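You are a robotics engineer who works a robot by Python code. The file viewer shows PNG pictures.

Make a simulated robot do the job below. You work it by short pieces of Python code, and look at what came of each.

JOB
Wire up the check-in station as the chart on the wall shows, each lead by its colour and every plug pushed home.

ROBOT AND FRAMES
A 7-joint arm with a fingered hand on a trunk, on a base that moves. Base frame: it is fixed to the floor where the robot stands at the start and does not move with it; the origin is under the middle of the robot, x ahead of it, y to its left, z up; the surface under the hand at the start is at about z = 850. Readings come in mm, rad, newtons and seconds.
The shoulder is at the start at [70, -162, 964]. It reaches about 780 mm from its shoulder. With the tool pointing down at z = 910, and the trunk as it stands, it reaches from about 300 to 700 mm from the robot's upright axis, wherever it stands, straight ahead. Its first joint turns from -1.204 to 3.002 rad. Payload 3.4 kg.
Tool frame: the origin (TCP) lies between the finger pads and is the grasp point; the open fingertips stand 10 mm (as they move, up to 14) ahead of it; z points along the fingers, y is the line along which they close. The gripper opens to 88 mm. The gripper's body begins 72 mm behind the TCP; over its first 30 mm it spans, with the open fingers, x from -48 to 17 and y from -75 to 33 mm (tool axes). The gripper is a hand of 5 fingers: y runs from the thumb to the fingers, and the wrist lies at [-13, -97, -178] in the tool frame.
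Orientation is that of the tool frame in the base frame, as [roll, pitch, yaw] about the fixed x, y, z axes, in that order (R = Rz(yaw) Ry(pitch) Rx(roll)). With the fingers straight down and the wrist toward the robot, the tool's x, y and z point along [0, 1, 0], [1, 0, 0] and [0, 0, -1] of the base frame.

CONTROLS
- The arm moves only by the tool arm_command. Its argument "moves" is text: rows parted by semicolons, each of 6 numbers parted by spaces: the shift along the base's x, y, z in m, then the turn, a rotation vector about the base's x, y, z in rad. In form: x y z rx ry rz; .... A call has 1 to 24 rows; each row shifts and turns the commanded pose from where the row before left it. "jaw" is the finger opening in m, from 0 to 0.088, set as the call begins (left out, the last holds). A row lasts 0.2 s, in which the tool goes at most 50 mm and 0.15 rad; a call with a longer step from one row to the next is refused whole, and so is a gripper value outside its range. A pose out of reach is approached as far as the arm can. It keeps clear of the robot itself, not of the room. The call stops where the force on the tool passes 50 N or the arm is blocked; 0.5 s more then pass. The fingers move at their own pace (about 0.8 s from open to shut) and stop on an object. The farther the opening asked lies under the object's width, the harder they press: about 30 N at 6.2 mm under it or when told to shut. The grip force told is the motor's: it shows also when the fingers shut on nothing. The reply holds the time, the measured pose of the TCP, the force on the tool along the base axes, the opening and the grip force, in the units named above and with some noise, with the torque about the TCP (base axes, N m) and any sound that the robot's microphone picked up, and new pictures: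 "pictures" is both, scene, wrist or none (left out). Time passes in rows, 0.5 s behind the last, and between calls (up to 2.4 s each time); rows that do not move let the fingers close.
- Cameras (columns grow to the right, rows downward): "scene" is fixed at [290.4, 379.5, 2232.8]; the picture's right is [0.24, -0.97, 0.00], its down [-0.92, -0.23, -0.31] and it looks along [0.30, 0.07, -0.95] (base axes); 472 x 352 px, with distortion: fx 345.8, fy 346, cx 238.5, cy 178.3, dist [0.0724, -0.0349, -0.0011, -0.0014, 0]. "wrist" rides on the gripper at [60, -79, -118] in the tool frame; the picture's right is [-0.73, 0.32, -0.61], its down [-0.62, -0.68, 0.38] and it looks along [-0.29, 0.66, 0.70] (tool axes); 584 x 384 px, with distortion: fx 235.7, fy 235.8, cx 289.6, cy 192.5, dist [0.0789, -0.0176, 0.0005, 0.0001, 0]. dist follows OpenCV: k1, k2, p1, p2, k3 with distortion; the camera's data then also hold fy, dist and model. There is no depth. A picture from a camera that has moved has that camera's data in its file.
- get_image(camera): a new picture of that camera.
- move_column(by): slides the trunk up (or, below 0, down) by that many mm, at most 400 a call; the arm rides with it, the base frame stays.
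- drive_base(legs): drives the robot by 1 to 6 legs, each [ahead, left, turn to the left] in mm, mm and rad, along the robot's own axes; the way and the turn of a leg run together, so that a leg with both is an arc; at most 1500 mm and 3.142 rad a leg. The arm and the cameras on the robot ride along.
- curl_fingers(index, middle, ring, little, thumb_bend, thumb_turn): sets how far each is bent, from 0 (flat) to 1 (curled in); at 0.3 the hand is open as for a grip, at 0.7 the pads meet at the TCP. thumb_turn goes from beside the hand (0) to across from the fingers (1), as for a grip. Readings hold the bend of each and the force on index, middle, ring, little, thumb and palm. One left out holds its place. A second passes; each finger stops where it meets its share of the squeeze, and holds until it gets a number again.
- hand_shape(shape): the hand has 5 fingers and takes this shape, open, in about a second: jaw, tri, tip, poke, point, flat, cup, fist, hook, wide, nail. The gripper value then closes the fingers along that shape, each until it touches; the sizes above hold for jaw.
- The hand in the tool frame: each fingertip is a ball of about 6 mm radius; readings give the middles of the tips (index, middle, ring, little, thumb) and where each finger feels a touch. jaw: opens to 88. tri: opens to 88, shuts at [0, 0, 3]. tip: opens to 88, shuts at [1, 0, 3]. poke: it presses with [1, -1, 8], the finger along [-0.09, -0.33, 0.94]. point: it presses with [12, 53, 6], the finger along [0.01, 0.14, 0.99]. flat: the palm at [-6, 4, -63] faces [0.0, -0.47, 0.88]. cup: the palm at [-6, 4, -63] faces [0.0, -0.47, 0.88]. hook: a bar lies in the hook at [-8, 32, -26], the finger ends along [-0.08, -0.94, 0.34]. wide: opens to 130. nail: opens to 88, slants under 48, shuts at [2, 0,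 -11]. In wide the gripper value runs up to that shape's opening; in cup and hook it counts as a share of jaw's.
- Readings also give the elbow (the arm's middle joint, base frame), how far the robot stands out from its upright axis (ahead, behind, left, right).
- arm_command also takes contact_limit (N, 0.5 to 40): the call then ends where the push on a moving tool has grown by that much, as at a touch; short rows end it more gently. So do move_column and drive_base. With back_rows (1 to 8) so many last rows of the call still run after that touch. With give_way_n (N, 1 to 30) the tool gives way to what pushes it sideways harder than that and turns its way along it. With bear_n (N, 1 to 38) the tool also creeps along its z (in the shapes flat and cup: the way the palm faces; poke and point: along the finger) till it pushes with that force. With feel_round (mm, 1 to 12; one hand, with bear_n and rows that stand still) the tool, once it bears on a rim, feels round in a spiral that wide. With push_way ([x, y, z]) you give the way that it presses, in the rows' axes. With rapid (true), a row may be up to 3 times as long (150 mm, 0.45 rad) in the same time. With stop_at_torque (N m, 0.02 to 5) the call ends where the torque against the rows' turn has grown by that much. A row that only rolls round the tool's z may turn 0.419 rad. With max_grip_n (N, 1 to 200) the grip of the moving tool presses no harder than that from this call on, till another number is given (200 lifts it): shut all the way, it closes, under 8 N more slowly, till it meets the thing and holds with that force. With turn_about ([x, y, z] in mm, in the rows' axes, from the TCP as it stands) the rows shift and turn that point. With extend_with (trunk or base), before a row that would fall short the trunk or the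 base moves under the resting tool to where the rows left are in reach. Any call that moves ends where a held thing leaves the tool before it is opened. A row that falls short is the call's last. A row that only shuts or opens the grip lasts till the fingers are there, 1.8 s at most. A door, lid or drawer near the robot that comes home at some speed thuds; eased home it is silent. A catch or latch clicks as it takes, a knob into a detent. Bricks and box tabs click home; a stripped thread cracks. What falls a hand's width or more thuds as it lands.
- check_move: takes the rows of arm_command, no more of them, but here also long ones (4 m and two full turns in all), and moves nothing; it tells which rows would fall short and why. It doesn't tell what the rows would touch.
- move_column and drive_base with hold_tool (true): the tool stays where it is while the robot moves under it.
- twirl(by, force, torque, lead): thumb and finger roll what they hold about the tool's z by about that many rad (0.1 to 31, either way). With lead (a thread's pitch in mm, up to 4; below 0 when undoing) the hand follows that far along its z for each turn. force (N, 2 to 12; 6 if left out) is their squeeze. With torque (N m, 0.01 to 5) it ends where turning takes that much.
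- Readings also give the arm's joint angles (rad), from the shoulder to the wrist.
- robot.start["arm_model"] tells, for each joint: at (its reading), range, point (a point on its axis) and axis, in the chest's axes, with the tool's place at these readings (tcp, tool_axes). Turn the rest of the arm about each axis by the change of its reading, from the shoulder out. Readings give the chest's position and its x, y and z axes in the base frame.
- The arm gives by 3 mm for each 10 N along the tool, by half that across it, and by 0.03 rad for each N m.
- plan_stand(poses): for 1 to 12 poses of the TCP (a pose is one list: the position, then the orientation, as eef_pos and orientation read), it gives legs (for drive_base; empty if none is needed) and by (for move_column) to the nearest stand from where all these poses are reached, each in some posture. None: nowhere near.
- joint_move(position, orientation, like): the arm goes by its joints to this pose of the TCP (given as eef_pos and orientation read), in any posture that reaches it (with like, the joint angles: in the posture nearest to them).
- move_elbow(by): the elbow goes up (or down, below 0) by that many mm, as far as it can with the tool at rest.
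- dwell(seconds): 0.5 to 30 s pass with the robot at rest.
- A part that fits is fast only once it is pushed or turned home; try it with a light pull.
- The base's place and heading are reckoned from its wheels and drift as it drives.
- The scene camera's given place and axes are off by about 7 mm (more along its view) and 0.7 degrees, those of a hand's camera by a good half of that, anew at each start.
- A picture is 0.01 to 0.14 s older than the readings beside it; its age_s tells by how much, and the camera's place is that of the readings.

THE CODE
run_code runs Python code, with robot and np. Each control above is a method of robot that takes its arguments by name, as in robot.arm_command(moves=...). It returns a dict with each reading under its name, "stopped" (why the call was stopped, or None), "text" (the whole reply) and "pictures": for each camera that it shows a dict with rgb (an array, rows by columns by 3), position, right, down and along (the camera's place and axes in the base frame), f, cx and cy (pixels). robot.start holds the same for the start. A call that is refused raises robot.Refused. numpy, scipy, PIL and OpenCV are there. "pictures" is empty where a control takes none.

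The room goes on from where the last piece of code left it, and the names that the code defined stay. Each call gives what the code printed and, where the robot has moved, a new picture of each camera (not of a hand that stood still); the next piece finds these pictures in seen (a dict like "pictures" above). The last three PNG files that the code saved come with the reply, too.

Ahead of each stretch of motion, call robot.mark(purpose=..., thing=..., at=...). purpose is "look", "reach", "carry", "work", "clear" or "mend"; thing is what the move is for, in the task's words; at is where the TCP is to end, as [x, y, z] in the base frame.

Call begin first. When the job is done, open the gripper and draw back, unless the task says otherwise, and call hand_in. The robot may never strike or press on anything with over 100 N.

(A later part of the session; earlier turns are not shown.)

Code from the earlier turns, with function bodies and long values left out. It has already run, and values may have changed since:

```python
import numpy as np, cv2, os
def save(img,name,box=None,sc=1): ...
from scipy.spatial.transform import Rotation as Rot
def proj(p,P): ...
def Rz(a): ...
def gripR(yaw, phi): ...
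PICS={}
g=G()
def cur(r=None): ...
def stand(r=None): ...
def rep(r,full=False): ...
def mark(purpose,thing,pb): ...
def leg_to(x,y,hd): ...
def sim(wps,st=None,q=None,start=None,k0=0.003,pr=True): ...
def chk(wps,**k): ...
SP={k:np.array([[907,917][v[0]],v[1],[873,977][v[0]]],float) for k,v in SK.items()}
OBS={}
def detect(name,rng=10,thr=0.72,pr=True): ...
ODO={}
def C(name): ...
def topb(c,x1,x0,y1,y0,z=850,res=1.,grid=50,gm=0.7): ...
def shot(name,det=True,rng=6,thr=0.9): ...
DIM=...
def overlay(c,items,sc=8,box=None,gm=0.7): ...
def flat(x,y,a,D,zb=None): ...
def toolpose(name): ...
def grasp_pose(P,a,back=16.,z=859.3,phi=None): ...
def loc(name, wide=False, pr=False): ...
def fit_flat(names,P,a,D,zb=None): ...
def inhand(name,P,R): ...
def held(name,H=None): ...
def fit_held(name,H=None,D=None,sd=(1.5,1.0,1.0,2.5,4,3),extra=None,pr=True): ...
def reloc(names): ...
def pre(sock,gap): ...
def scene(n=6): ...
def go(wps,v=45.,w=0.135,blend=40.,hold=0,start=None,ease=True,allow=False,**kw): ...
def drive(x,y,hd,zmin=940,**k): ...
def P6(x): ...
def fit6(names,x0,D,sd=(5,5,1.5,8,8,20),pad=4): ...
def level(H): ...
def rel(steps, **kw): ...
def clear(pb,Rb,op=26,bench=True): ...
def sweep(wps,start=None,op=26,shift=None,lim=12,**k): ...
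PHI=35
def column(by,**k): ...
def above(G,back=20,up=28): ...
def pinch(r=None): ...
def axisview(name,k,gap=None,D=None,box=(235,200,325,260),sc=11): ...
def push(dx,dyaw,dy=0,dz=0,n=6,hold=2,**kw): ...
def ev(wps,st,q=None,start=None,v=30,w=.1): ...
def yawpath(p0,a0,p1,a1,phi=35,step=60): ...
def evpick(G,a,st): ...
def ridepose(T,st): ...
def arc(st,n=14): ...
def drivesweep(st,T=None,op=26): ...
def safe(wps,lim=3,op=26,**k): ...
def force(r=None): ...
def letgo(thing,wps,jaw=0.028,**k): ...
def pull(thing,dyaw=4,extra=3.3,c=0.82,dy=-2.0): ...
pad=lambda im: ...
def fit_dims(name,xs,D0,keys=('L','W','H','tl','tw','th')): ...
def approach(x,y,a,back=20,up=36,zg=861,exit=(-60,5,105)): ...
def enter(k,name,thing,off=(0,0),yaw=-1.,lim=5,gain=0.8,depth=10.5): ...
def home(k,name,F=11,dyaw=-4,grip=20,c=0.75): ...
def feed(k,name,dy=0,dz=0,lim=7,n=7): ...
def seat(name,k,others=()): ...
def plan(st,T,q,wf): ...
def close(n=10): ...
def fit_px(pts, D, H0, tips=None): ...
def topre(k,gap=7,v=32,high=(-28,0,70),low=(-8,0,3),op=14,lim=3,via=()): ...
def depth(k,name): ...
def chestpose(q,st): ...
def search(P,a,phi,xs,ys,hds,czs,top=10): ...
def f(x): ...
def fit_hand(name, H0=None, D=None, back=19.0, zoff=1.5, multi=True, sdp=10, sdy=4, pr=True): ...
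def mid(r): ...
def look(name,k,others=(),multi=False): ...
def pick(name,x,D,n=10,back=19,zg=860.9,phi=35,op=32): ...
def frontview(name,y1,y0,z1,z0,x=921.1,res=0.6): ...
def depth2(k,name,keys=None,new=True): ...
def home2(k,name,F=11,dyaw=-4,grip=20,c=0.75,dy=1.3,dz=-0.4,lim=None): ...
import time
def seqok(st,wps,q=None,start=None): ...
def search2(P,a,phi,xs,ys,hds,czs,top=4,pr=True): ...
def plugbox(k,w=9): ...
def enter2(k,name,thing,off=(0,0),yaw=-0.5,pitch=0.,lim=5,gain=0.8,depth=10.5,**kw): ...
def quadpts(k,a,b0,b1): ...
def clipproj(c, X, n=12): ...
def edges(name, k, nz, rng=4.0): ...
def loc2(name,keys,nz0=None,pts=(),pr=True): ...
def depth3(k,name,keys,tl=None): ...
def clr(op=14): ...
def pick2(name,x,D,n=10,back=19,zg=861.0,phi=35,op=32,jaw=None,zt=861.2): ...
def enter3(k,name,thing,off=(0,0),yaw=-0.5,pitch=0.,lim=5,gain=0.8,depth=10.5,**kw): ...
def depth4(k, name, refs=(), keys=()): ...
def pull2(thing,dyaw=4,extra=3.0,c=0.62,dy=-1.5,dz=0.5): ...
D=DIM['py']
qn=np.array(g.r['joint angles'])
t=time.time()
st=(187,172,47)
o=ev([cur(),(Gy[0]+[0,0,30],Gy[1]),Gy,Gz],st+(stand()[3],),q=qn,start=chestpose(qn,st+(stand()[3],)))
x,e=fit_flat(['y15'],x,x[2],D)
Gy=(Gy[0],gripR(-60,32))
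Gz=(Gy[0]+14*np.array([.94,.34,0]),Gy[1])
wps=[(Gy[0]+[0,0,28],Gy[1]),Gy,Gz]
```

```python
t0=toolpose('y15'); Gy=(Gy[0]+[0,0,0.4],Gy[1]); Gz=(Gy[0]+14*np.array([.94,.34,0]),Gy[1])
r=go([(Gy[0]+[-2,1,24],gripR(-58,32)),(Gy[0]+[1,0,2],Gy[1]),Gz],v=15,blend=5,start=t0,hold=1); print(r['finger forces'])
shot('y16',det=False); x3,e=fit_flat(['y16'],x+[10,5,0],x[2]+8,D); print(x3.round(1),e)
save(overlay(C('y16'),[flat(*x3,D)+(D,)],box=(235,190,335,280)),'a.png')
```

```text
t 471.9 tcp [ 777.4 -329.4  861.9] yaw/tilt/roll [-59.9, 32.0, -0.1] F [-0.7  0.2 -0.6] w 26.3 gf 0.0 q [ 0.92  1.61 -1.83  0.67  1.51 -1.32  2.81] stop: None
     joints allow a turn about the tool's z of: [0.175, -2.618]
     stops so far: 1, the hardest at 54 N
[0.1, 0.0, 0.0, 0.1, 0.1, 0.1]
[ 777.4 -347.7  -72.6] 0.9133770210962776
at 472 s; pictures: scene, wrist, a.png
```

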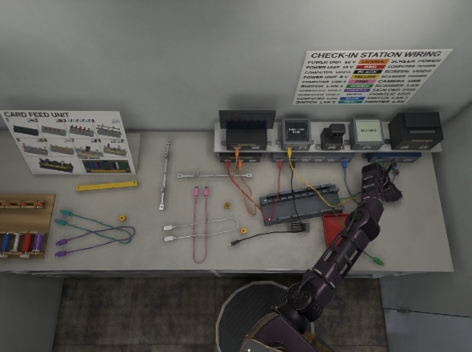

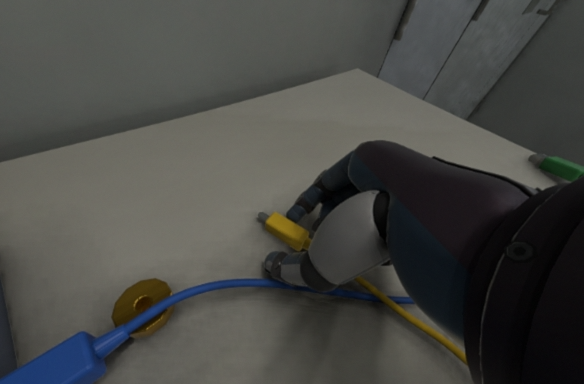

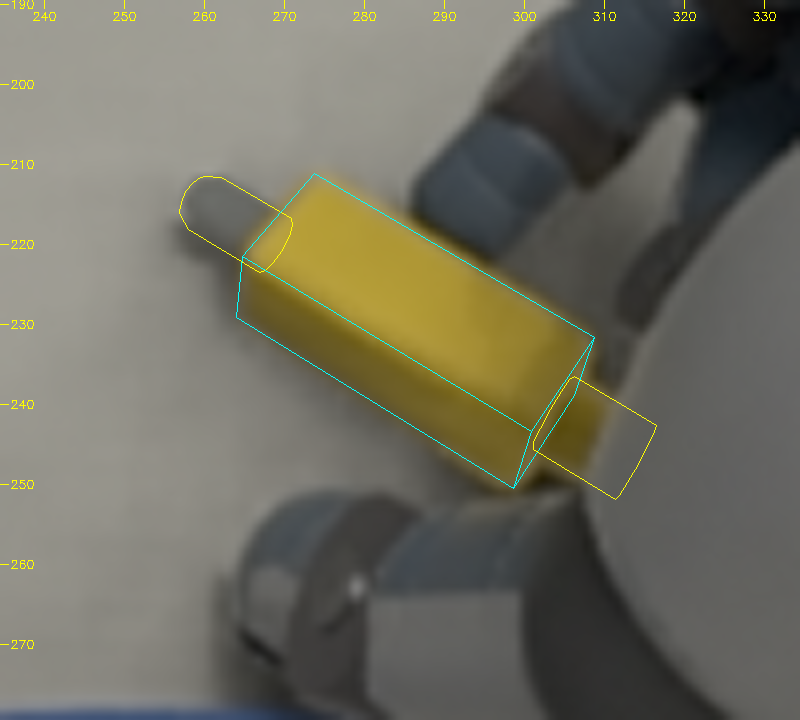

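```python
r=rel([(-0.6,1.2,-0.8),(0,0,0),(0,0,0),(0,0,0)],jaw=0.0,max_grip_n=10)
shot('y17',det=False); g.D=D
x4,e=fit_flat(['y17'],x3+[7,3,0],-66,D); print(x4.round(1),e)
H=fit_hand('y17',inhand('y17',*flat(*x4,D)),multi=False,sdp=3,sdy=8); g.H=g.H0=level(H)
save(overlay(C('y17'),[held('y17',H)+(D,)],box=(235,190,335,280)),'a.png')
```

```text
t 473.2 tcp [ 776.5 -327.   861.1] yaw/tilt/roll [-59.9, 32.0, -0.1] F [-0.4 -0.2  0.5] w 8.7 gf 10.5 q [ 0.92  1.62 -1.83  0.69  1.51 -1.32  2.83] stop: None
     mean force: [-0.05, -0.01, -0.11]
     touch: [[1.9, 4.4, 4.6], -, -, -, [-0.7, -6.2, 1.5]]
     joints allow a turn about the tool's z of: [0.175, -2.618]
     stops so far: 1, the hardest at 54 N
    [7.2, 0.0, 0.1, 0.1, 7.2, 0.0] [1.2, 9.4, 3.3] [0.0, -10.6, 1.9]
[ 785.6 -342.5  -64.9] 0.7479261603156632
   hand: pinch in plug [-16.8  -0.7   3.4] rpy [-1.4 -2.5 -5.5] line 5.1 rms 0.75
at 473 s; pictures: scene, wrist, a.png
```

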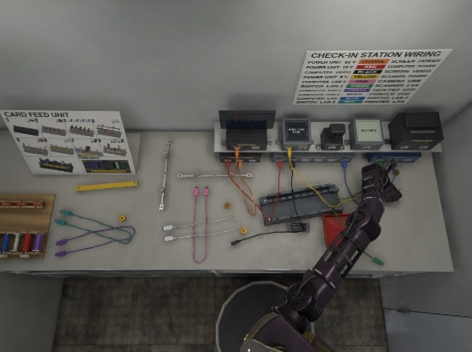

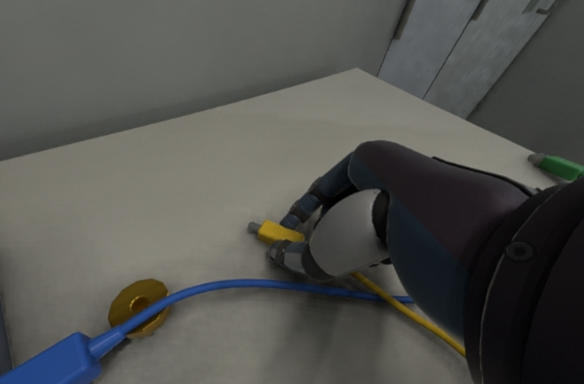

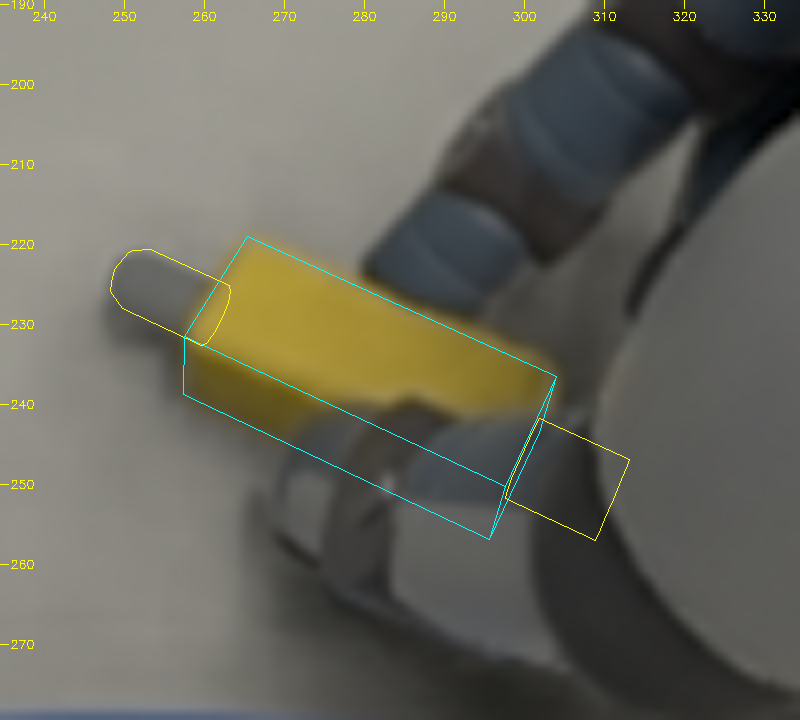

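```python
p_,R_=cur()
wps=[(p_+[0,2,22],gripR(-57,32)),(np.array([765,-290,950.]),gripR(-25,33)),(np.array([790,-130,1085.]),gripR(18,35))]
sim(wps); safe(wps,op=11,blend=20)
mark('carry','yellow lead, second plug',SP['PU5']+[-34,0,5])
r=go(wps,v=36,blend=20,jaw=0.0,max_grip_n=10); print(r['finger forces'],r['fingertips'][0],r['fingertips'][4])
shot('y18',det=False); H=fit_hand('y18',g.H); save(overlay(C('y18'),[held('y18',H)+(D,)]),'b.png')
c=scene(8); save(topb(c,960,440,400,-540,res=0.7),'a.png')
```

```text
[ 776. -325.  883.] err 0.0 marg 0.06 [ 0.96  1.69 -1.74  0.78  1.38 -1.35  2.8 ] elbow [ 572. -102. 1128.] low 1105.0
   [ 765. -290.  950.] err 0.0 marg 0.06 [ 0.85  2.14 -1.56  1.54  1.08 -1.13  2.78] elbow [ 480. -150. 1222.] low 1128.0
   [ 790. -130. 1085.] err 0.0 marg 0.14 [ 0.86  2.43 -1.14  1.95  1.15 -0.98  2.26] elbow [ 408. -149. 1277.] low 1222.0
   clearance: all over 12
t 477.2 tcp [ 787.8 -130.  1086.1] yaw/tilt/roll [17.7, 35.0, 0.2] F [ 0.3  0.4 -0.5] w 8.1 gf 10.4 q [ 0.86  2.45 -1.14  1.98  1.15 -0.99  2.27] stop: None
     touch: [[0.5, 5.4, 3.3], -, -, -, [1.3, -5.4, 2.5]]
     joints allow a turn about the tool's z of: [1.745, -2.793]
     stops so far: 1, the hardest at 54 N
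[9.0, 0.1, 0.0, 0.0, 9.0, 0.0] [1.2, 9.4, 3.3] [1.6, -10.2, 2.4]
   hand: pinch in plug [-16.9   0.2   3.9] rpy [ 1.7 -5.6 -9.6] line 0.6 rms 0.93
at 477 s; pictures: scene, wrist, b.png, a.png
```

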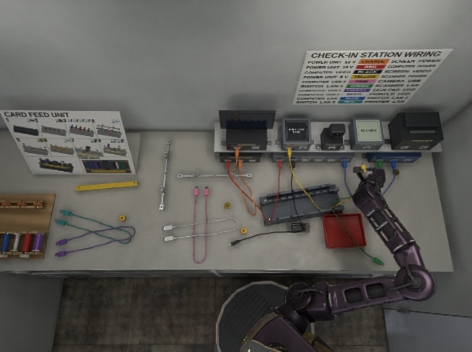

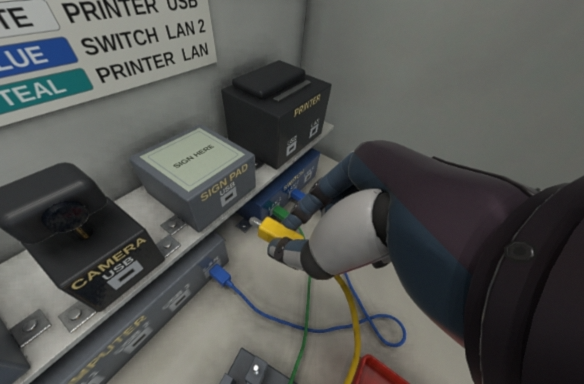

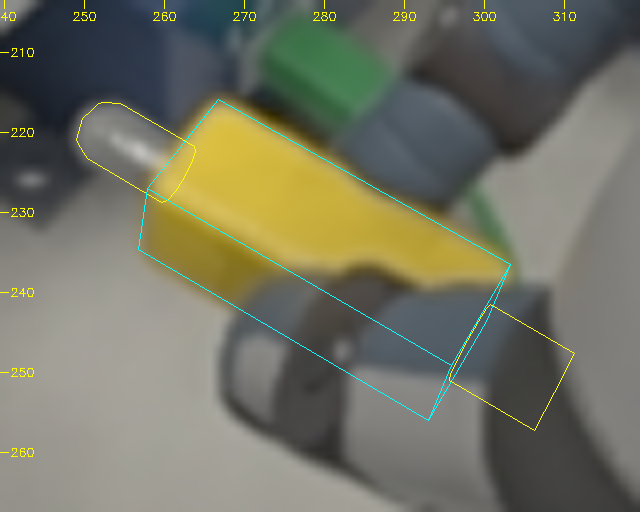

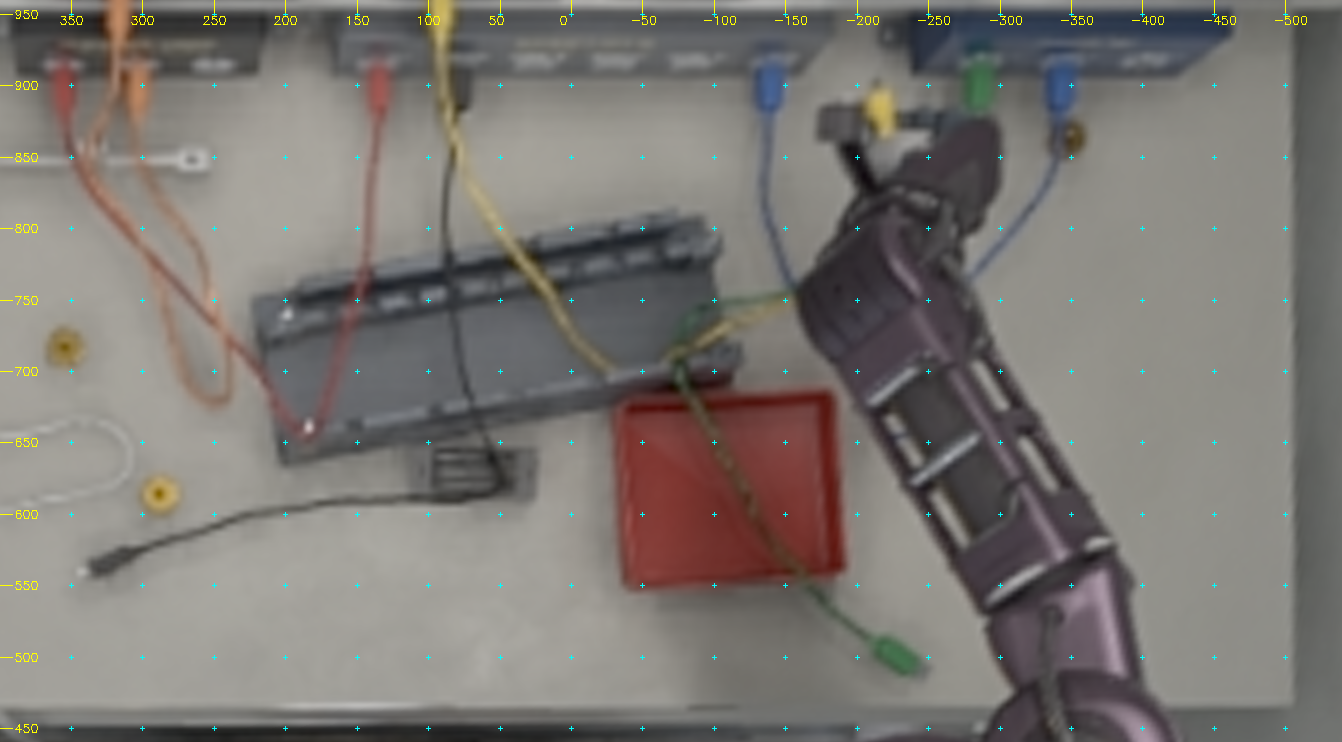

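```python
g.H=g.H0=level(H)
column(62)
st=(181,640,36); assert drivesweep(st,op=11)>30
drive(*st)
shot('y19',rng=10,thr=.85); reloc(['y19']); H=fit_hand('y19',g.H); print(g.r['finger forces'])
c=scene(8); save(topb(c,960,440,500,-300,res=0.7),'a.png'); save(overlay(C('y19'),[held('y19',H)+(D,)]),'b.png')
```

```text
t 478.8 tcp [ 789.7 -132.6 1147.6] yaw/tilt/roll [17.6, 35.0, 0.2] F [-0.1  0.5  0.7] w 6.3 gf 9.9 q [ 0.87  2.44 -1.15  1.98  1.15 -1.    2.27] stop: None
     touch: [[2.7, 6.0, 3.7], -, -, -, [0.5, -6.3, 2.0]]
     stops so far: 1, the hardest at 54 N
   drive: clearance (155, 'camhead', 16, [790.0, -133.0, 1148.0]) base x max 187 hand [[790.0, -133.0, 1148.0], [740.0, 57.0, 1148.0], [713.0, 222.0, 1148.0]]
t 482.2 tcp [ 711.5  224.  1146.8] yaw/tilt/roll [6.4, 35.0, 0.2] F [-0.3  0.2  0.2] w 8.9 gf 9.9 q [ 0.87  2.44 -1.15  1.98  1.14 -1.    2.27] stop: None
     touch: [[2.5, 6.8, 3.0], -, -, -, [2.4, -6.3, 2.3]]
     stops so far: 1, the hardest at 54 N
   stand [ 182.6  641.5   36.1 1190.8]
y19  PU12(-1.0,6.2|0.57) PU5(0.5,5.8|0.96) cPOW(1.5,6.0|0.66) cVID(2.8,4.2|0.33) USB1(2.0,4.8|0.78) USB2(2.8,4.2|0.79) USB3(4.0,4.0|0.76) cLAN(3.5,2.2|0.33) LAN1(2.5,1.8|0.49) LAN2(2.8,1.2|0.43) LAN3(3.8,2.2|0.46) sPOW(-0.2,4.5|0.63) sVID(0.2,3.8|0.98) scPOW(2.2,3.0|0.48) scLAN(1.8,2.8|0.97) cam(2.5,2.5|0.96) sign(2.8,2.2|0.92) prUSB(4.0,1.2|0.78) prLAN(2.2,1.5|0.62)
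   odo 1.08 [4.1 0.6 0. ] rms 0.28
   hand: pinch in plug [-16.6   0.3   4.2] rpy [ 5.1 -9.4 -5.6] line 4.4 rms 1.13
[9.3, 0.1, 0.0, 0.0, 9.2, 0.0]
at 483 s; pictures: scene, wrist, a.png, b.png
```

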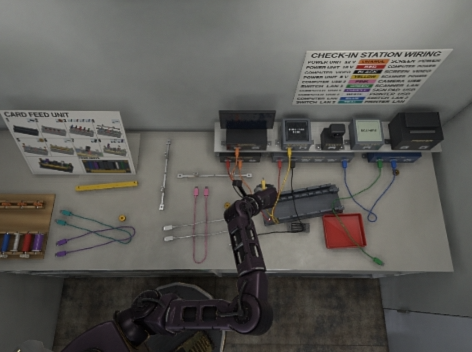

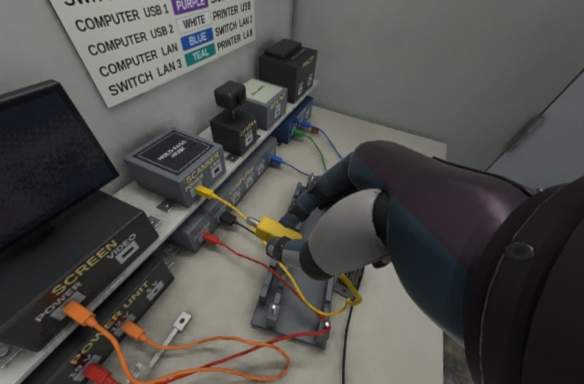

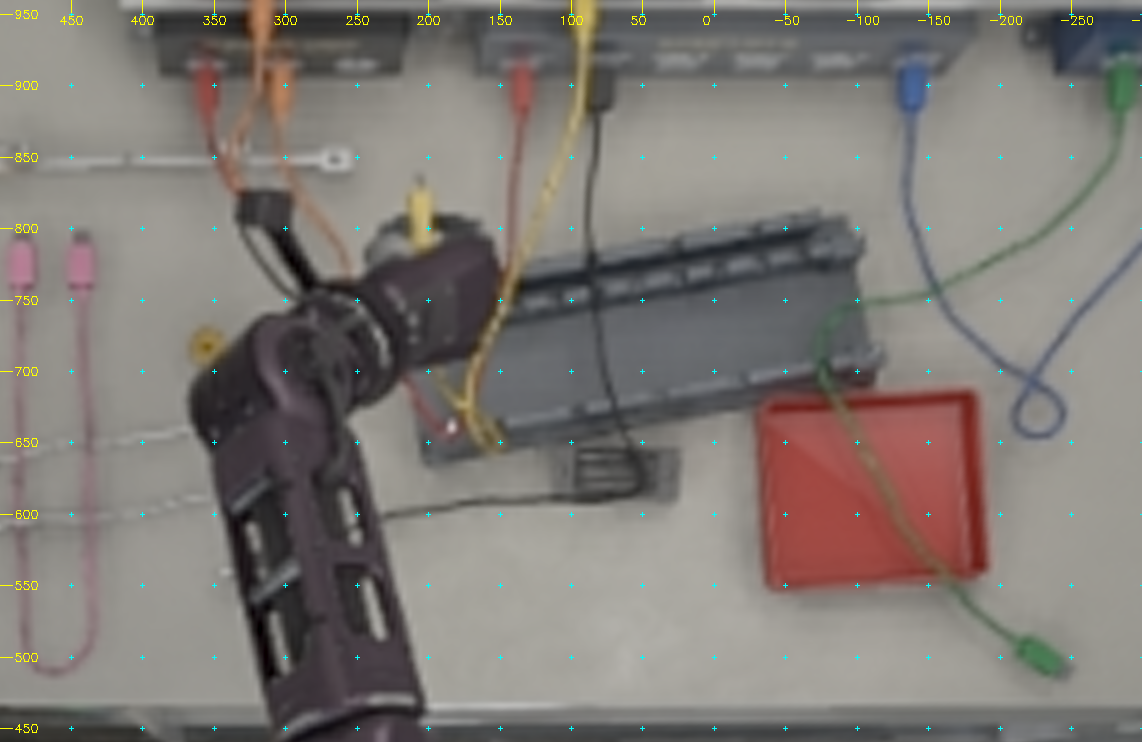

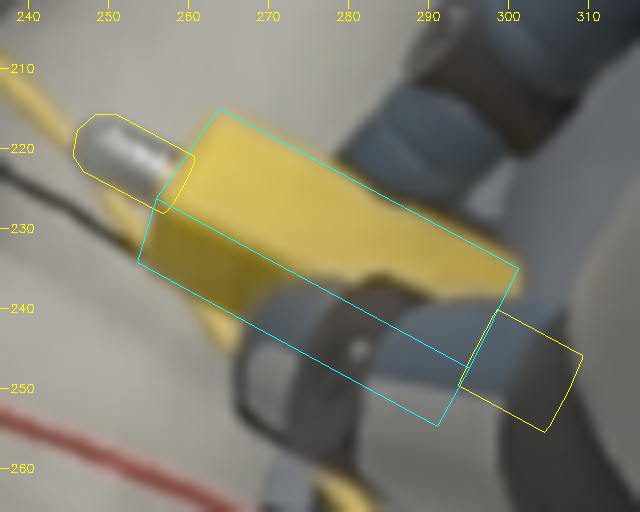

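```python
G0=gripR(0,PHI); m,_=mid(g.r); Rh=G0.T@Rot.from_euler('xyz',[0,-8,-6.5],degrees=True).as_matrix(); g.H=g.H0=(m-Rh@np.array([-16.8,0.1,3.7]),Rh)
Tp=pre('PU5',7); sim([(Tp[0]+[-45,-4,80],Tp[1]),Tp,(Tp[0]+[22,0,0],Rz(np.radians(-10))@Tp[1])])
mark('carry','yellow lead, second plug',Tp[0])
topre('PU5',gap=7,high=(-50,-6,80),low=(-10,0,4),op=11,lim=0,v=36)
save(look('y20','PU5',()),'a.png'); print(pinch(),g.r['finger forces'])
```

```text
[822. 247. 960.] err 0.0 marg 0.13 [ 0.78  1.81 -1.3   1.51  0.91 -0.98  2.4 ] elbow [ 488.  287. 1230.] low 1230.0
   [867. 251. 880.] err 0.0 marg 0.43 [ 0.75  1.53 -1.35  1.14  0.87 -0.85  2.38] elbow [ 538.  323. 1166.] low 1166.0
   [889. 251. 880.] err 0.0 marg 0.41 [ 0.83  1.37 -1.28  0.91  0.88 -1.01  2.34] elbow [ 562.  353. 1139.] low 1139.0
   pre [867.3 250.6 880.4] (np.float64(6.4), np.float64(27.0), np.float64(0.9))
   clearance: {'PU': (11, 0, [886.0, 251.0, 880.0]), 'rail': (7, 16, [863.0, 251.0, 882.0])}
t 485.7 tcp [866.9 249.7 880. ] yaw/tilt/roll [6.5, 27.2, 0.6] F [ 0.1 -0.  -0.7] w 8.8 gf 10.4 q [ 0.73  1.54 -1.32  1.17  0.85 -0.87  2.4 ] stop: None
     touch: [[0.8, 5.6, 2.8], -, -, -, [0.0, -5.9, 1.6]]
     joints allow a turn about the tool's z of: [0.873, -1.047]
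     stops so far: 1, the hardest at 54 N
y20  PU12(-0.8,-1.0|0.39) PU5(-2.0,-0.8|0.91) sVID(-2.0,-0.2|0.97)
   hand: pinch in plug [-17.1   0.    3.6] rpy [ 3.4 -3.6 -3. ] line 4.6 rms 0.74
    PU5 d[-0.2 -0.6] R2 0.95
   loc y20 [ 0.5  1.2 -0.1] [-0.01 -0.03 -0.04] rms 0.28
   tip - socket [-9.8  3.  -2.9] rpy [3.8 4.3 3.6]
(array([868.31245368, 250.739653  , 878.19148601]), array([-3.54944796, 18.40809338,  0.82068099])) [9.7, 0.0, 0.0, 0.0, 9.6, 0.1]
at 486 s; pictures: scene, wrist, a.png
```

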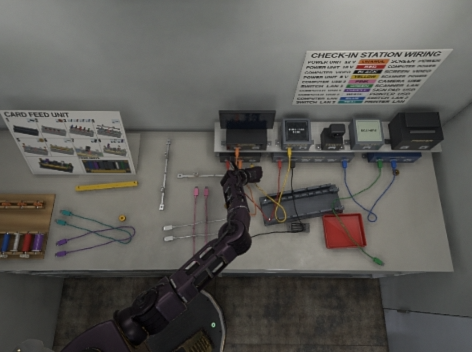

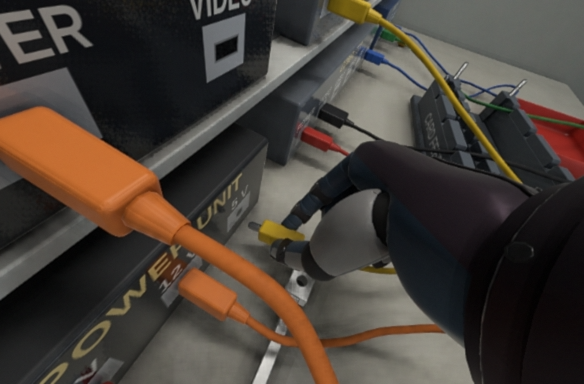

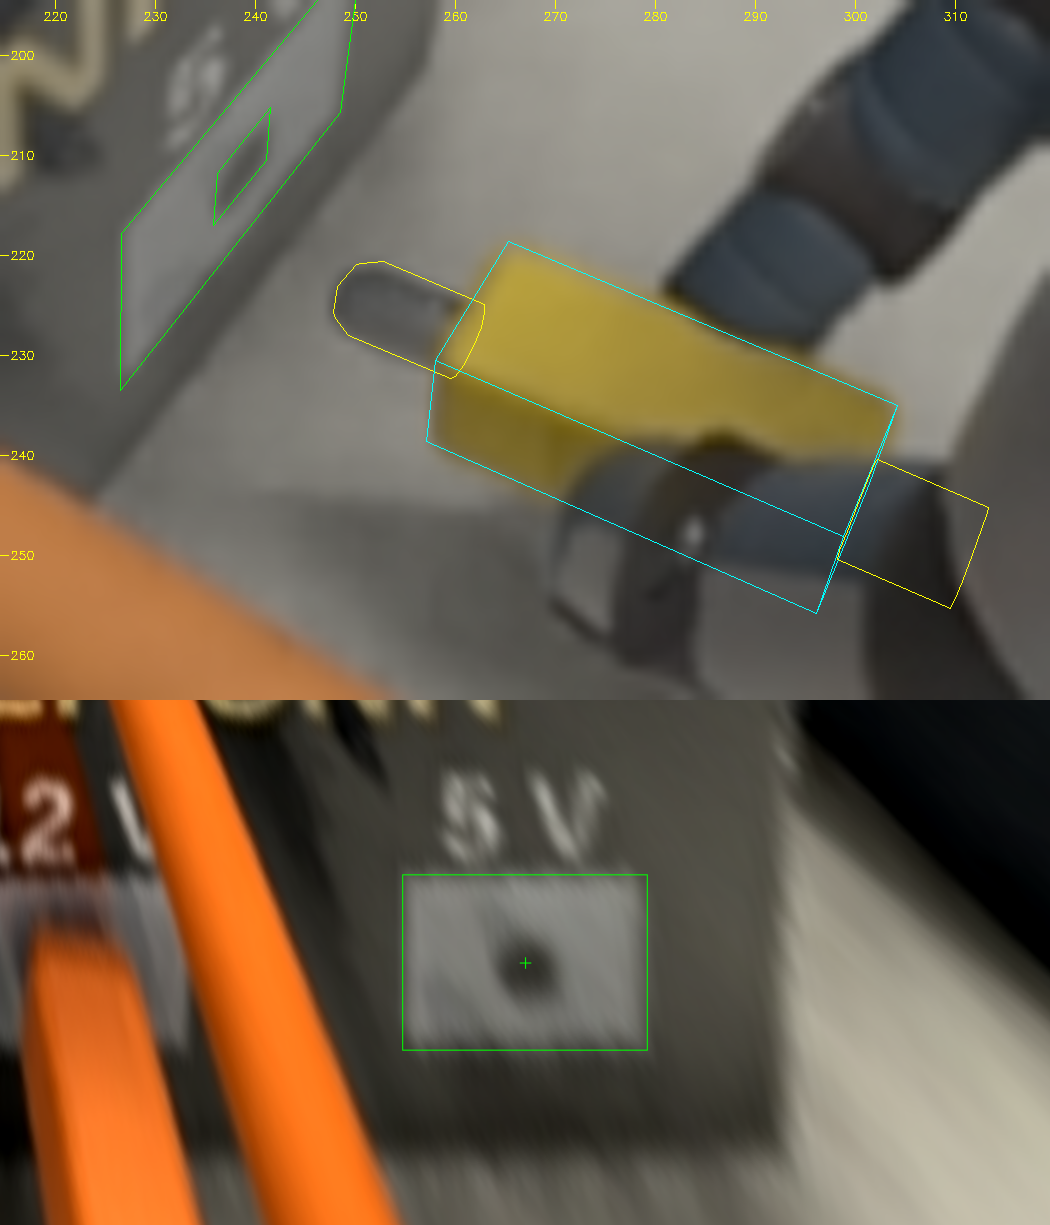

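```python
g.H0=level(g.H)
enter3('PU5','y20','yellow lead, second plug',off=(0,0),yaw=-1.5,pitch=0,gain=0.9,depth=8,lim=4)
save(depth4('PU5','y21',keys=['sVID']),'a.png'); clr(11)
```

```text
corr [ 9.8 -3.   2.9] [ 0.  -3.9 -4.6]
t 488.0 tcp [879.6 247.9 880.8] yaw/tilt/roll [1.8, 30.9, 0.6] F [-2.8 -0.7  0. ] w 8.8 gf 9.9 q [ 0.74  1.48 -1.3   1.11  0.8  -0.91  2.5 ] stop: stopped in row 9: the force on the tool changed by as much as was asked; the commanded pose now lies on the row's line, as far along as the tool got
     touch: [[2.0, 7.2, 4.0], -, -, -, [1.2, -4.4, 2.4]]
     joints allow a turn about the tool's z of: [0.698, -1.047]
     stops so far: 1, the hardest at 54 N
     stopped in row 9: the force on the tool changed by as much as was asked; the commanded pose now lies on the row's line, as far along as the tool got
    [9.4, 0.0, 0.0, 0.0, 8.3, 0.0] [1.7, 10.1, 3.9] [1.5, -10.3, 2.9]
   loc2 y21 24 [-1.   4.2  2. ] [ 0.   -0.02  0.03] rms 0.26
   gap 8.1 depth 1.8 off [1.6 1.9] tip [1.8 1.5 1.9] rpy [ 3.7  0.2 -0.6] pinch [882.8 248.1 878.7] tcp [878.3 252.6 883. ]
   clear {}
at 488 s; pictures: scene, wrist, a.png
```

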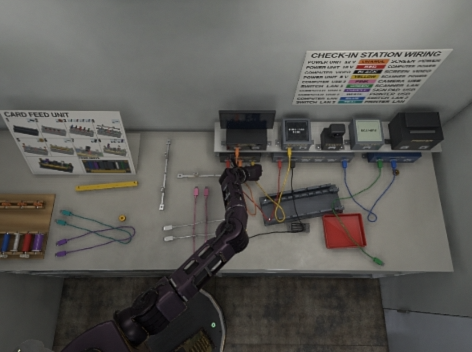

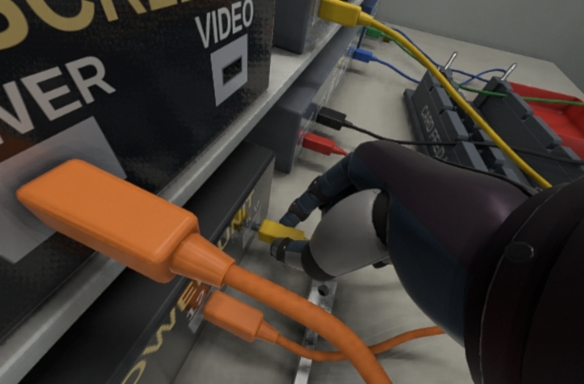

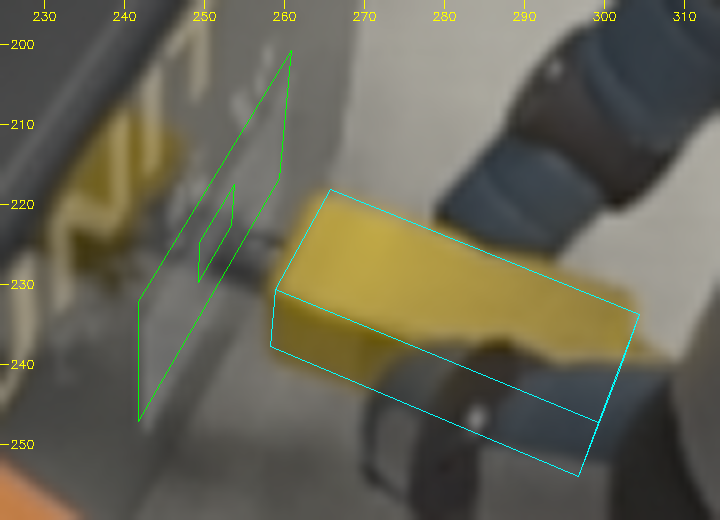

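```python
def loc3(name,refs=(),keys=()):
    p=PICS[name]; p['nz']=np.zeros(6); pts=[]; detect(name,4,0.85,pr=False)
    for a in keys:
        if a in OBS[name]: pts.append((SP[a],OBS[name][a]))
    for a,Dr in refs:
        x,e=fit6([name],np.r_[SP[a]-[1,0,0],0,0,0],dict(Dr,tl=0.5),sd=(3,3,.2,1,2,2),pad=3); P_,R_=P6(x); cen=P_-R_[:,0]*Dr['L']*0.25
        if e<1.0: pts.append((SP[a]-[0.9+Dr['L']*0.25,0,0],proj(C(name),cen)[0]))
    if pts: loc2(name,[],pts=pts)
    return len(pts)
def depth5(k,name,refs=(),keys=(),new=True):
    if new: shot(name,det=False)
    n=loc3(name,refs,keys)
    H=fit_held(name,g.H,D=dict(g.D,tl=2),sd=(2,.6,.8,2,4,3),pr=False); Pn,Rn=held(name,H); g.gap=gap=SP[k][0]-Pn[0]
    print('   [%d refs] gap %.1f depth %.1f'%(n,gap,g.D['tl']-gap),'off',(Pn-SP[k])[1:].round(1),'tip',(Pn+Rn[:,0]*g.D['tl']-SP[k]).round(1),'rpy',Rot.from_matrix(Rn).as_euler('xyz',degrees=True).round(1),'pinch',pinch()[0].round(1),'tcp',toolpose(name)[0].round(1))
    return axisview(name,k,gap,box=(225,195,315,260),sc=8)
RF=[('PU12',DIM['po']),('cPOW',DIM['p']),('cVID',DIM['v'])]
save(depth5('PU5','y21',RF,['sVID'],new=False),'a.png')
```

```text
loc2 y21 0 [0.8 1.1 0.5] [-0.04  0.02  0.  ] rms 0.52
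   [4 refs] gap 6.1 depth 3.8 off [-1.3  0.4] tip [ 3.8 -1.5  0.3] rpy [ 3.7  0.2 -0.6] pinch [882.8 248.1 878.7] tcp [880.2 249.6 881.4]
at 488 s; pictures: a.png
```

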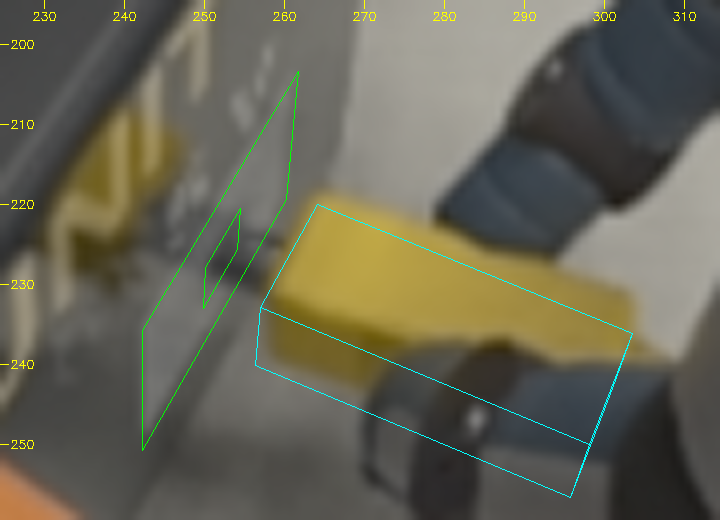

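```python
r=push(12,-7,dy=2.8,dz=-1.6,n=8,hold=2,max_grip_n=12.5,jaw=0.0,contact_limit=12); print(force().round(1))
save(depth5('PU5','y22',RF,['sVID']),'a.png'); clr(11)
```

```text
t 490.2 tcp [887.1 251.  881.5] yaw/tilt/roll [-5.0, 30.7, 0.5] F [-10.4  -1.2   0.8] w 8.2 gf 12.8 q [ 0.8   1.39 -1.26  0.98  0.8  -1.02  2.48] stop: None
     mean force: [-10.09, -3.43, 1.38]
     touch: [[0.2, 6.8, 2.8], -, -, -, [-0.5, -4.8, 2.2]]
     joints allow a turn about the tool's z of: [0.524, -1.396]
     heard: snap
     stops so far: 1, the hardest at 54 N
    [13.0, 0.0, 0.0, 0.1, 11.4, 0.0] [1.3, 9.3, 4.0] [-0.8, -9.2, 1.0] M [-0.022 -0.005  0.   ]
   pinch [888.6 250.8 879.5] line 5.2
[-10.6  -1.1   1.4]
   loc2 y22 0 [1.4 0.1 0.2] [ 0.01  0.03 -0.02] rms 0.41
   [3 refs] gap 0.5 depth 9.4 off [-1.5 -0.6] tip [ 9.2 -3.4 -0.6] rpy [  4.6   0.  -11.1] pinch [888.6 250.8 879.5] tcp [888.7 251.4 880.9]
   clear {'PU': (np.float64(9.0), 16)}
at 490 s; pictures: scene, wrist, a.png
```

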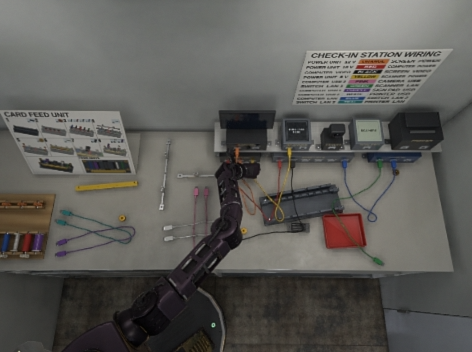

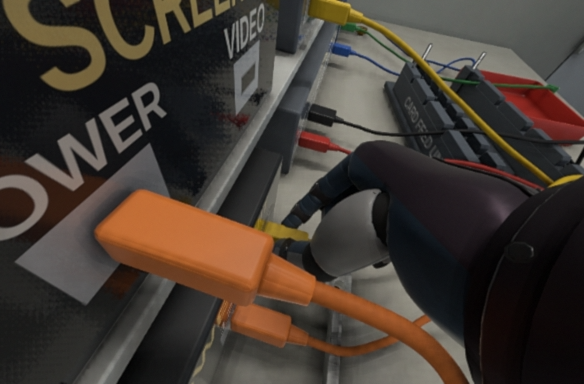

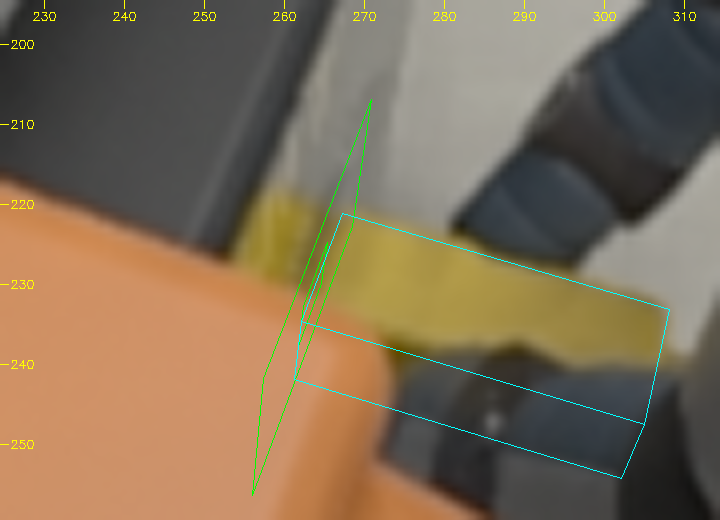

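```python
pull2('yellow lead, second plug',dyaw=6,extra=3.4,dy=-2.4,dz=1.3)
save(depth5('PU5','y23',RF,['sVID']),'a.png'); plugbox('PU5')
c=scene(8); save(topb(c,960,440,700,0,res=0.6),'b.png')
```

```text
t 491.8 tcp [883.2 251.2 879.9] yaw/tilt/roll [0.9, 30.8, 0.6] F [ 2.1 -1.4 -0.2] w 8.9 gf 11.8 q [ 0.74  1.46 -1.28  1.09  0.8  -0.93  2.49] stop: None
     mean force: [1.6, -1.3, -0.86]
     touch: [[1.6, 5.2, 2.2], -, -, -, [2.5, -5.7, 2.4]]
     joints allow a turn about the tool's z of: [0.698, -1.047]
     stops so far: 1, the hardest at 54 N
    [11.6, 0.1, 0.0, 0.0, 10.6, 0.0] [1.6, 9.1, 3.1] [2.5, -10.4, 2.1] M [-0.008  0.012  0.03 ]
   pinch [886.3 251.9 878.7] line 0.2
   PULL [ 1.3 -1.6 -0.9] pinch moved -2.4
   loc2 y23 0 [ 1.5  1.  -0.2] [-0.02  0.02 -0.01] rms 0.51
   [3 refs] gap 0.7 depth 9.2 off [-0.2 -0.2] tip [ 9.2 -1.   0.5] rpy [ 7.  -3.7 -4.4] pinch [886.3 251.9 878.7] tcp [884.9 251.9 879.7]
at 492 s; pictures: scene, wrist, a.png, b.png
```

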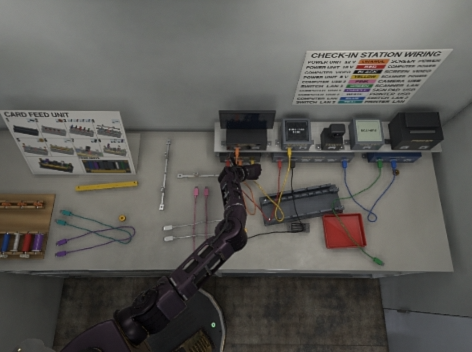

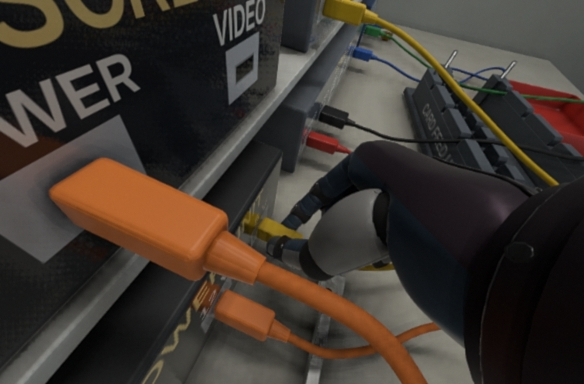

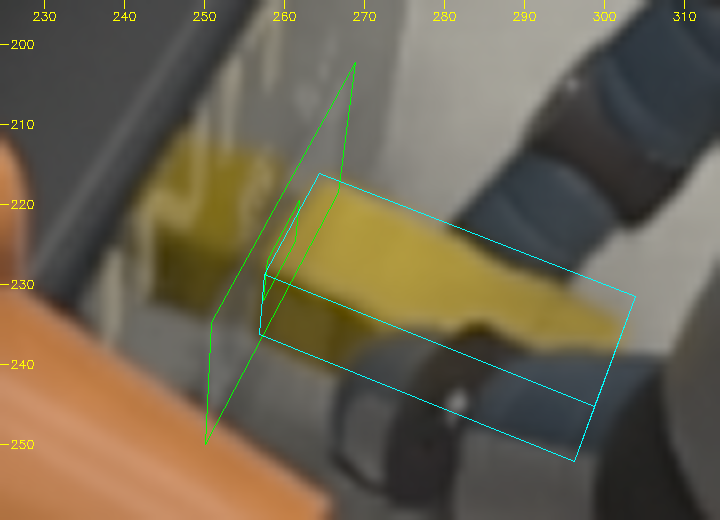

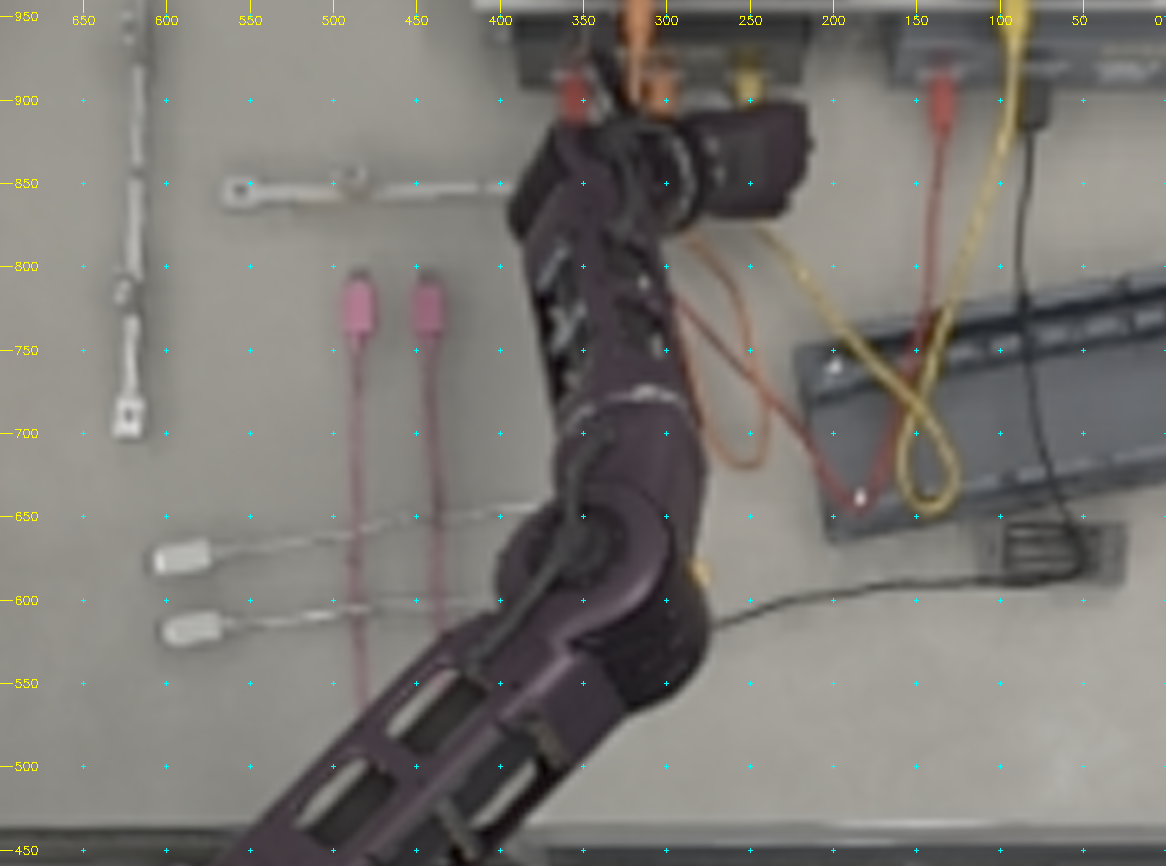

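```python
r_=search2((560,335),110,31,[183],[640,590,540,490,440],[36,25,48],[1190,1240],top=14)
G=grasp_pose([560,335,0],110,19,861.3,31); A=above(G,8,38); p_,R_=cur()
wps=[(p_+[-25,-4,40],R_),(np.array([760,250,1000.]),gripR(20,31)),(np.array([640,290,960.]),gripR(70,31)),A,G]
sim(wps); print(chk(wps))
```

```text
(560, 335) 110 21
     (0.25, (183, 590, 25, 1190), array([ 1.24,  1.99, -2.14,  1.84, -0.1 ,  0.45,  1.86]), 165)
     (0.24, (183, 640, 25, 1190), array([ 1.27,  1.99, -2.17,  1.65, -0.08,  0.64,  1.82]), 214)
     (0.23, (183, 540, 25, 1190), array([ 1.23,  1.95, -2.13,  2.  , -0.12,  0.26,  1.9 ]), 116)
     (0.17, (183, 490, 36, 1190), array([ 1.37,  2.17, -2.29,  2.12, -0.26,  0.16,  2.  ]), 92)
     (0.16, (183, 540, 36, 1190), array([ 1.37,  2.23, -2.28,  1.97, -0.22,  0.36,  1.94]), 141)
     (0.15, (183, 490, 25, 1190), array([ 1.24,  1.88, -2.13,  2.14, -0.16,  0.07,  1.98]), 69)
     (0.14, (183, 590, 36, 1190), array([ 1.38,  2.25, -2.28,  1.79, -0.2 ,  0.55,  1.89]), 190)
     (0.13, (183, 640, 36, 1190), array([ 1.42,  2.25, -2.3 ,  1.58, -0.18,  0.75,  1.85]), 240)
     (0.09, (183, 440, 36, 1190), array([ 1.38,  2.07, -2.32,  2.24, -0.31, -0.05,  2.1 ]), 46)
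     (0.08, (183, 590, 36, 1240), array([ 1.62,  2.23, -2.49,  1.66, -0.27,  0.56,  1.87]), 190)
     (0.07, (183, 640, 36, 1240), array([ 1.66,  2.23, -2.49,  1.45, -0.26,  0.75,  1.83]), 240)
     (0.07, (183, 440, 25, 1190), array([ 1.12,  1.75, -2.04,  2.25, -0.37, -0.15,  2.24]), 28)
     (0.06, (183, 590, 25, 1240), array([ 1.58,  1.93, -2.5 ,  1.71, -0.08,  0.45,  1.77]), 164)
     (0.05, (183, 640, 25, 1240), array([ 1.58,  1.93, -2.52,  1.52, -0.05,  0.64,  1.72]), 214)
   [858. 247. 920.] err 0.0 marg 0.44 [ 0.74  1.62 -1.28  1.29  0.83 -0.98  2.52] elbow [ 524.  309. 1188.] low 1150.0
   [ 760.  250. 1000.] err 0.0 marg 0.43 [ 0.73  2.14 -1.42  1.85  0.74 -0.68  2.53] elbow [ 420.  275. 1299.] low 1189.0
   [640. 290. 960.] err 0.0 marg 0.19 [ 1.06  2.37 -1.91  1.89  0.17  0.18  2.22] elbow [ 321.  255. 1282.] low 1282.0
   [569. 310. 899.] err 0.0 marg 0.19 [ 1.22  2.25 -2.16  1.6  -0.05  0.79  1.81] elbow [ 344.  245. 1235.] low 1235.0
   [566. 317. 861.] err 0.0 marg 0.26 [ 1.35  2.2  -2.31  1.57 -0.04  0.74  1.75] elbow [ 351.  242. 1209.] low 1209.0
every row is in reach
at 492 s; pictures: scene, wrist
```

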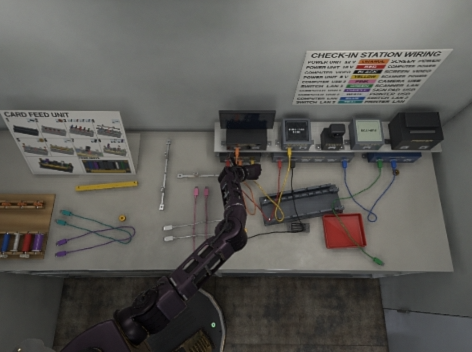

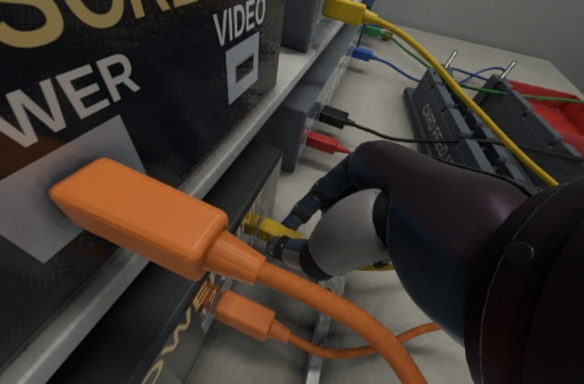

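```python
G=grasp_pose([560,335,0],110,19,861.3,28); A=above(G,8,38)
wps=[(p_+[-28,-5,40],R_),(np.array([760,250,985.]),gripR(20,30)),(np.array([640,290,950.]),gripR(70,29)),A]
safe(wps,op=26,lim=0); sweep([G],op=36,start=A)
mark('clear','yellow lead, second plug',wps[0][0])
rel([(1.0,-0.3,0.3),(0,0,0)],jaw=0.025)
go(wps[:1],v=30,ease=False)
mark('reach','black lead, second plug',G[0])
go(wps[1:],v=42,blend=30,hold=1,jaw=0.036)
shot('k8',rng=4); loc('k8',pr=True); D=DIM['v']; x,e=fit_flat(['k8'],[560,335,0],110,D); print(x.round(1),e)
save(overlay(C('k8'),[flat(*x,D)+(D,)]),'a.png')
```

```text
clearance: {'p_PU5': (3, 16, [879.0, 250.0, 886.0])}
   clearance: {'nut3': (1, 9, [566.0, 317.0, 861.0])}
t 492.7 tcp [883.6 251.  880.3] yaw/tilt/roll [0.8, 30.7, 0.4] F [ 0.8 -0.2  0. ] w 24.9 gf 0.0 q [ 0.74  1.46 -1.28  1.08  0.8  -0.93  2.48] stop: None
     joints allow a turn about the tool's z of: [0.698, -1.047]
     stops so far: 1, the hardest at 54 N
    [0.1, 0.0, 0.1, 0.0, 0.0, 0.0] [-0.1, 18.5, 3.3] [2.2, -18.7, 2.5]
t 493.7 tcp [854.7 243.7 921.3] yaw/tilt/roll [0.8, 30.7, 0.4] F [ 0.2 -0.7  0.4] w 27.9 gf 0.0 q [ 0.73  1.64 -1.27  1.33  0.82 -0.99  2.54] stop: None
     joints allow a turn about the tool's z of: [1.047, -1.222]
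     stops so far: 1, the hardest at 54 N
t 498.4 tcp [569.1 310.1 899.1] yaw/tilt/roll [110.2, 28.2, 0.3] F [0.7 0.  0.5] w 36.5 gf 0.1 q [ 1.25  2.28 -2.13  1.67 -0.17  0.71  1.89] stop: None
     joints allow a turn about the tool's z of: [1.92, -0.873]
     stops so far: 1, the hardest at 54 N
k8  PU19(-0.5,0.2|0.34) PU12(-1.8,0.2|0.61) PU5(-2.0,0.5|0.59) sPOW(-1.5,0.2|0.71) sVID(-2.0,0.5|0.98)
   loc k8 [ 0.   0.8 -0.2] [-0.02 -0.04 -0.15] rms 0.26
[557.7 336.9 112.1] 0.7779627709328545
at 498 s; pictures: scene, wrist, a.png
```

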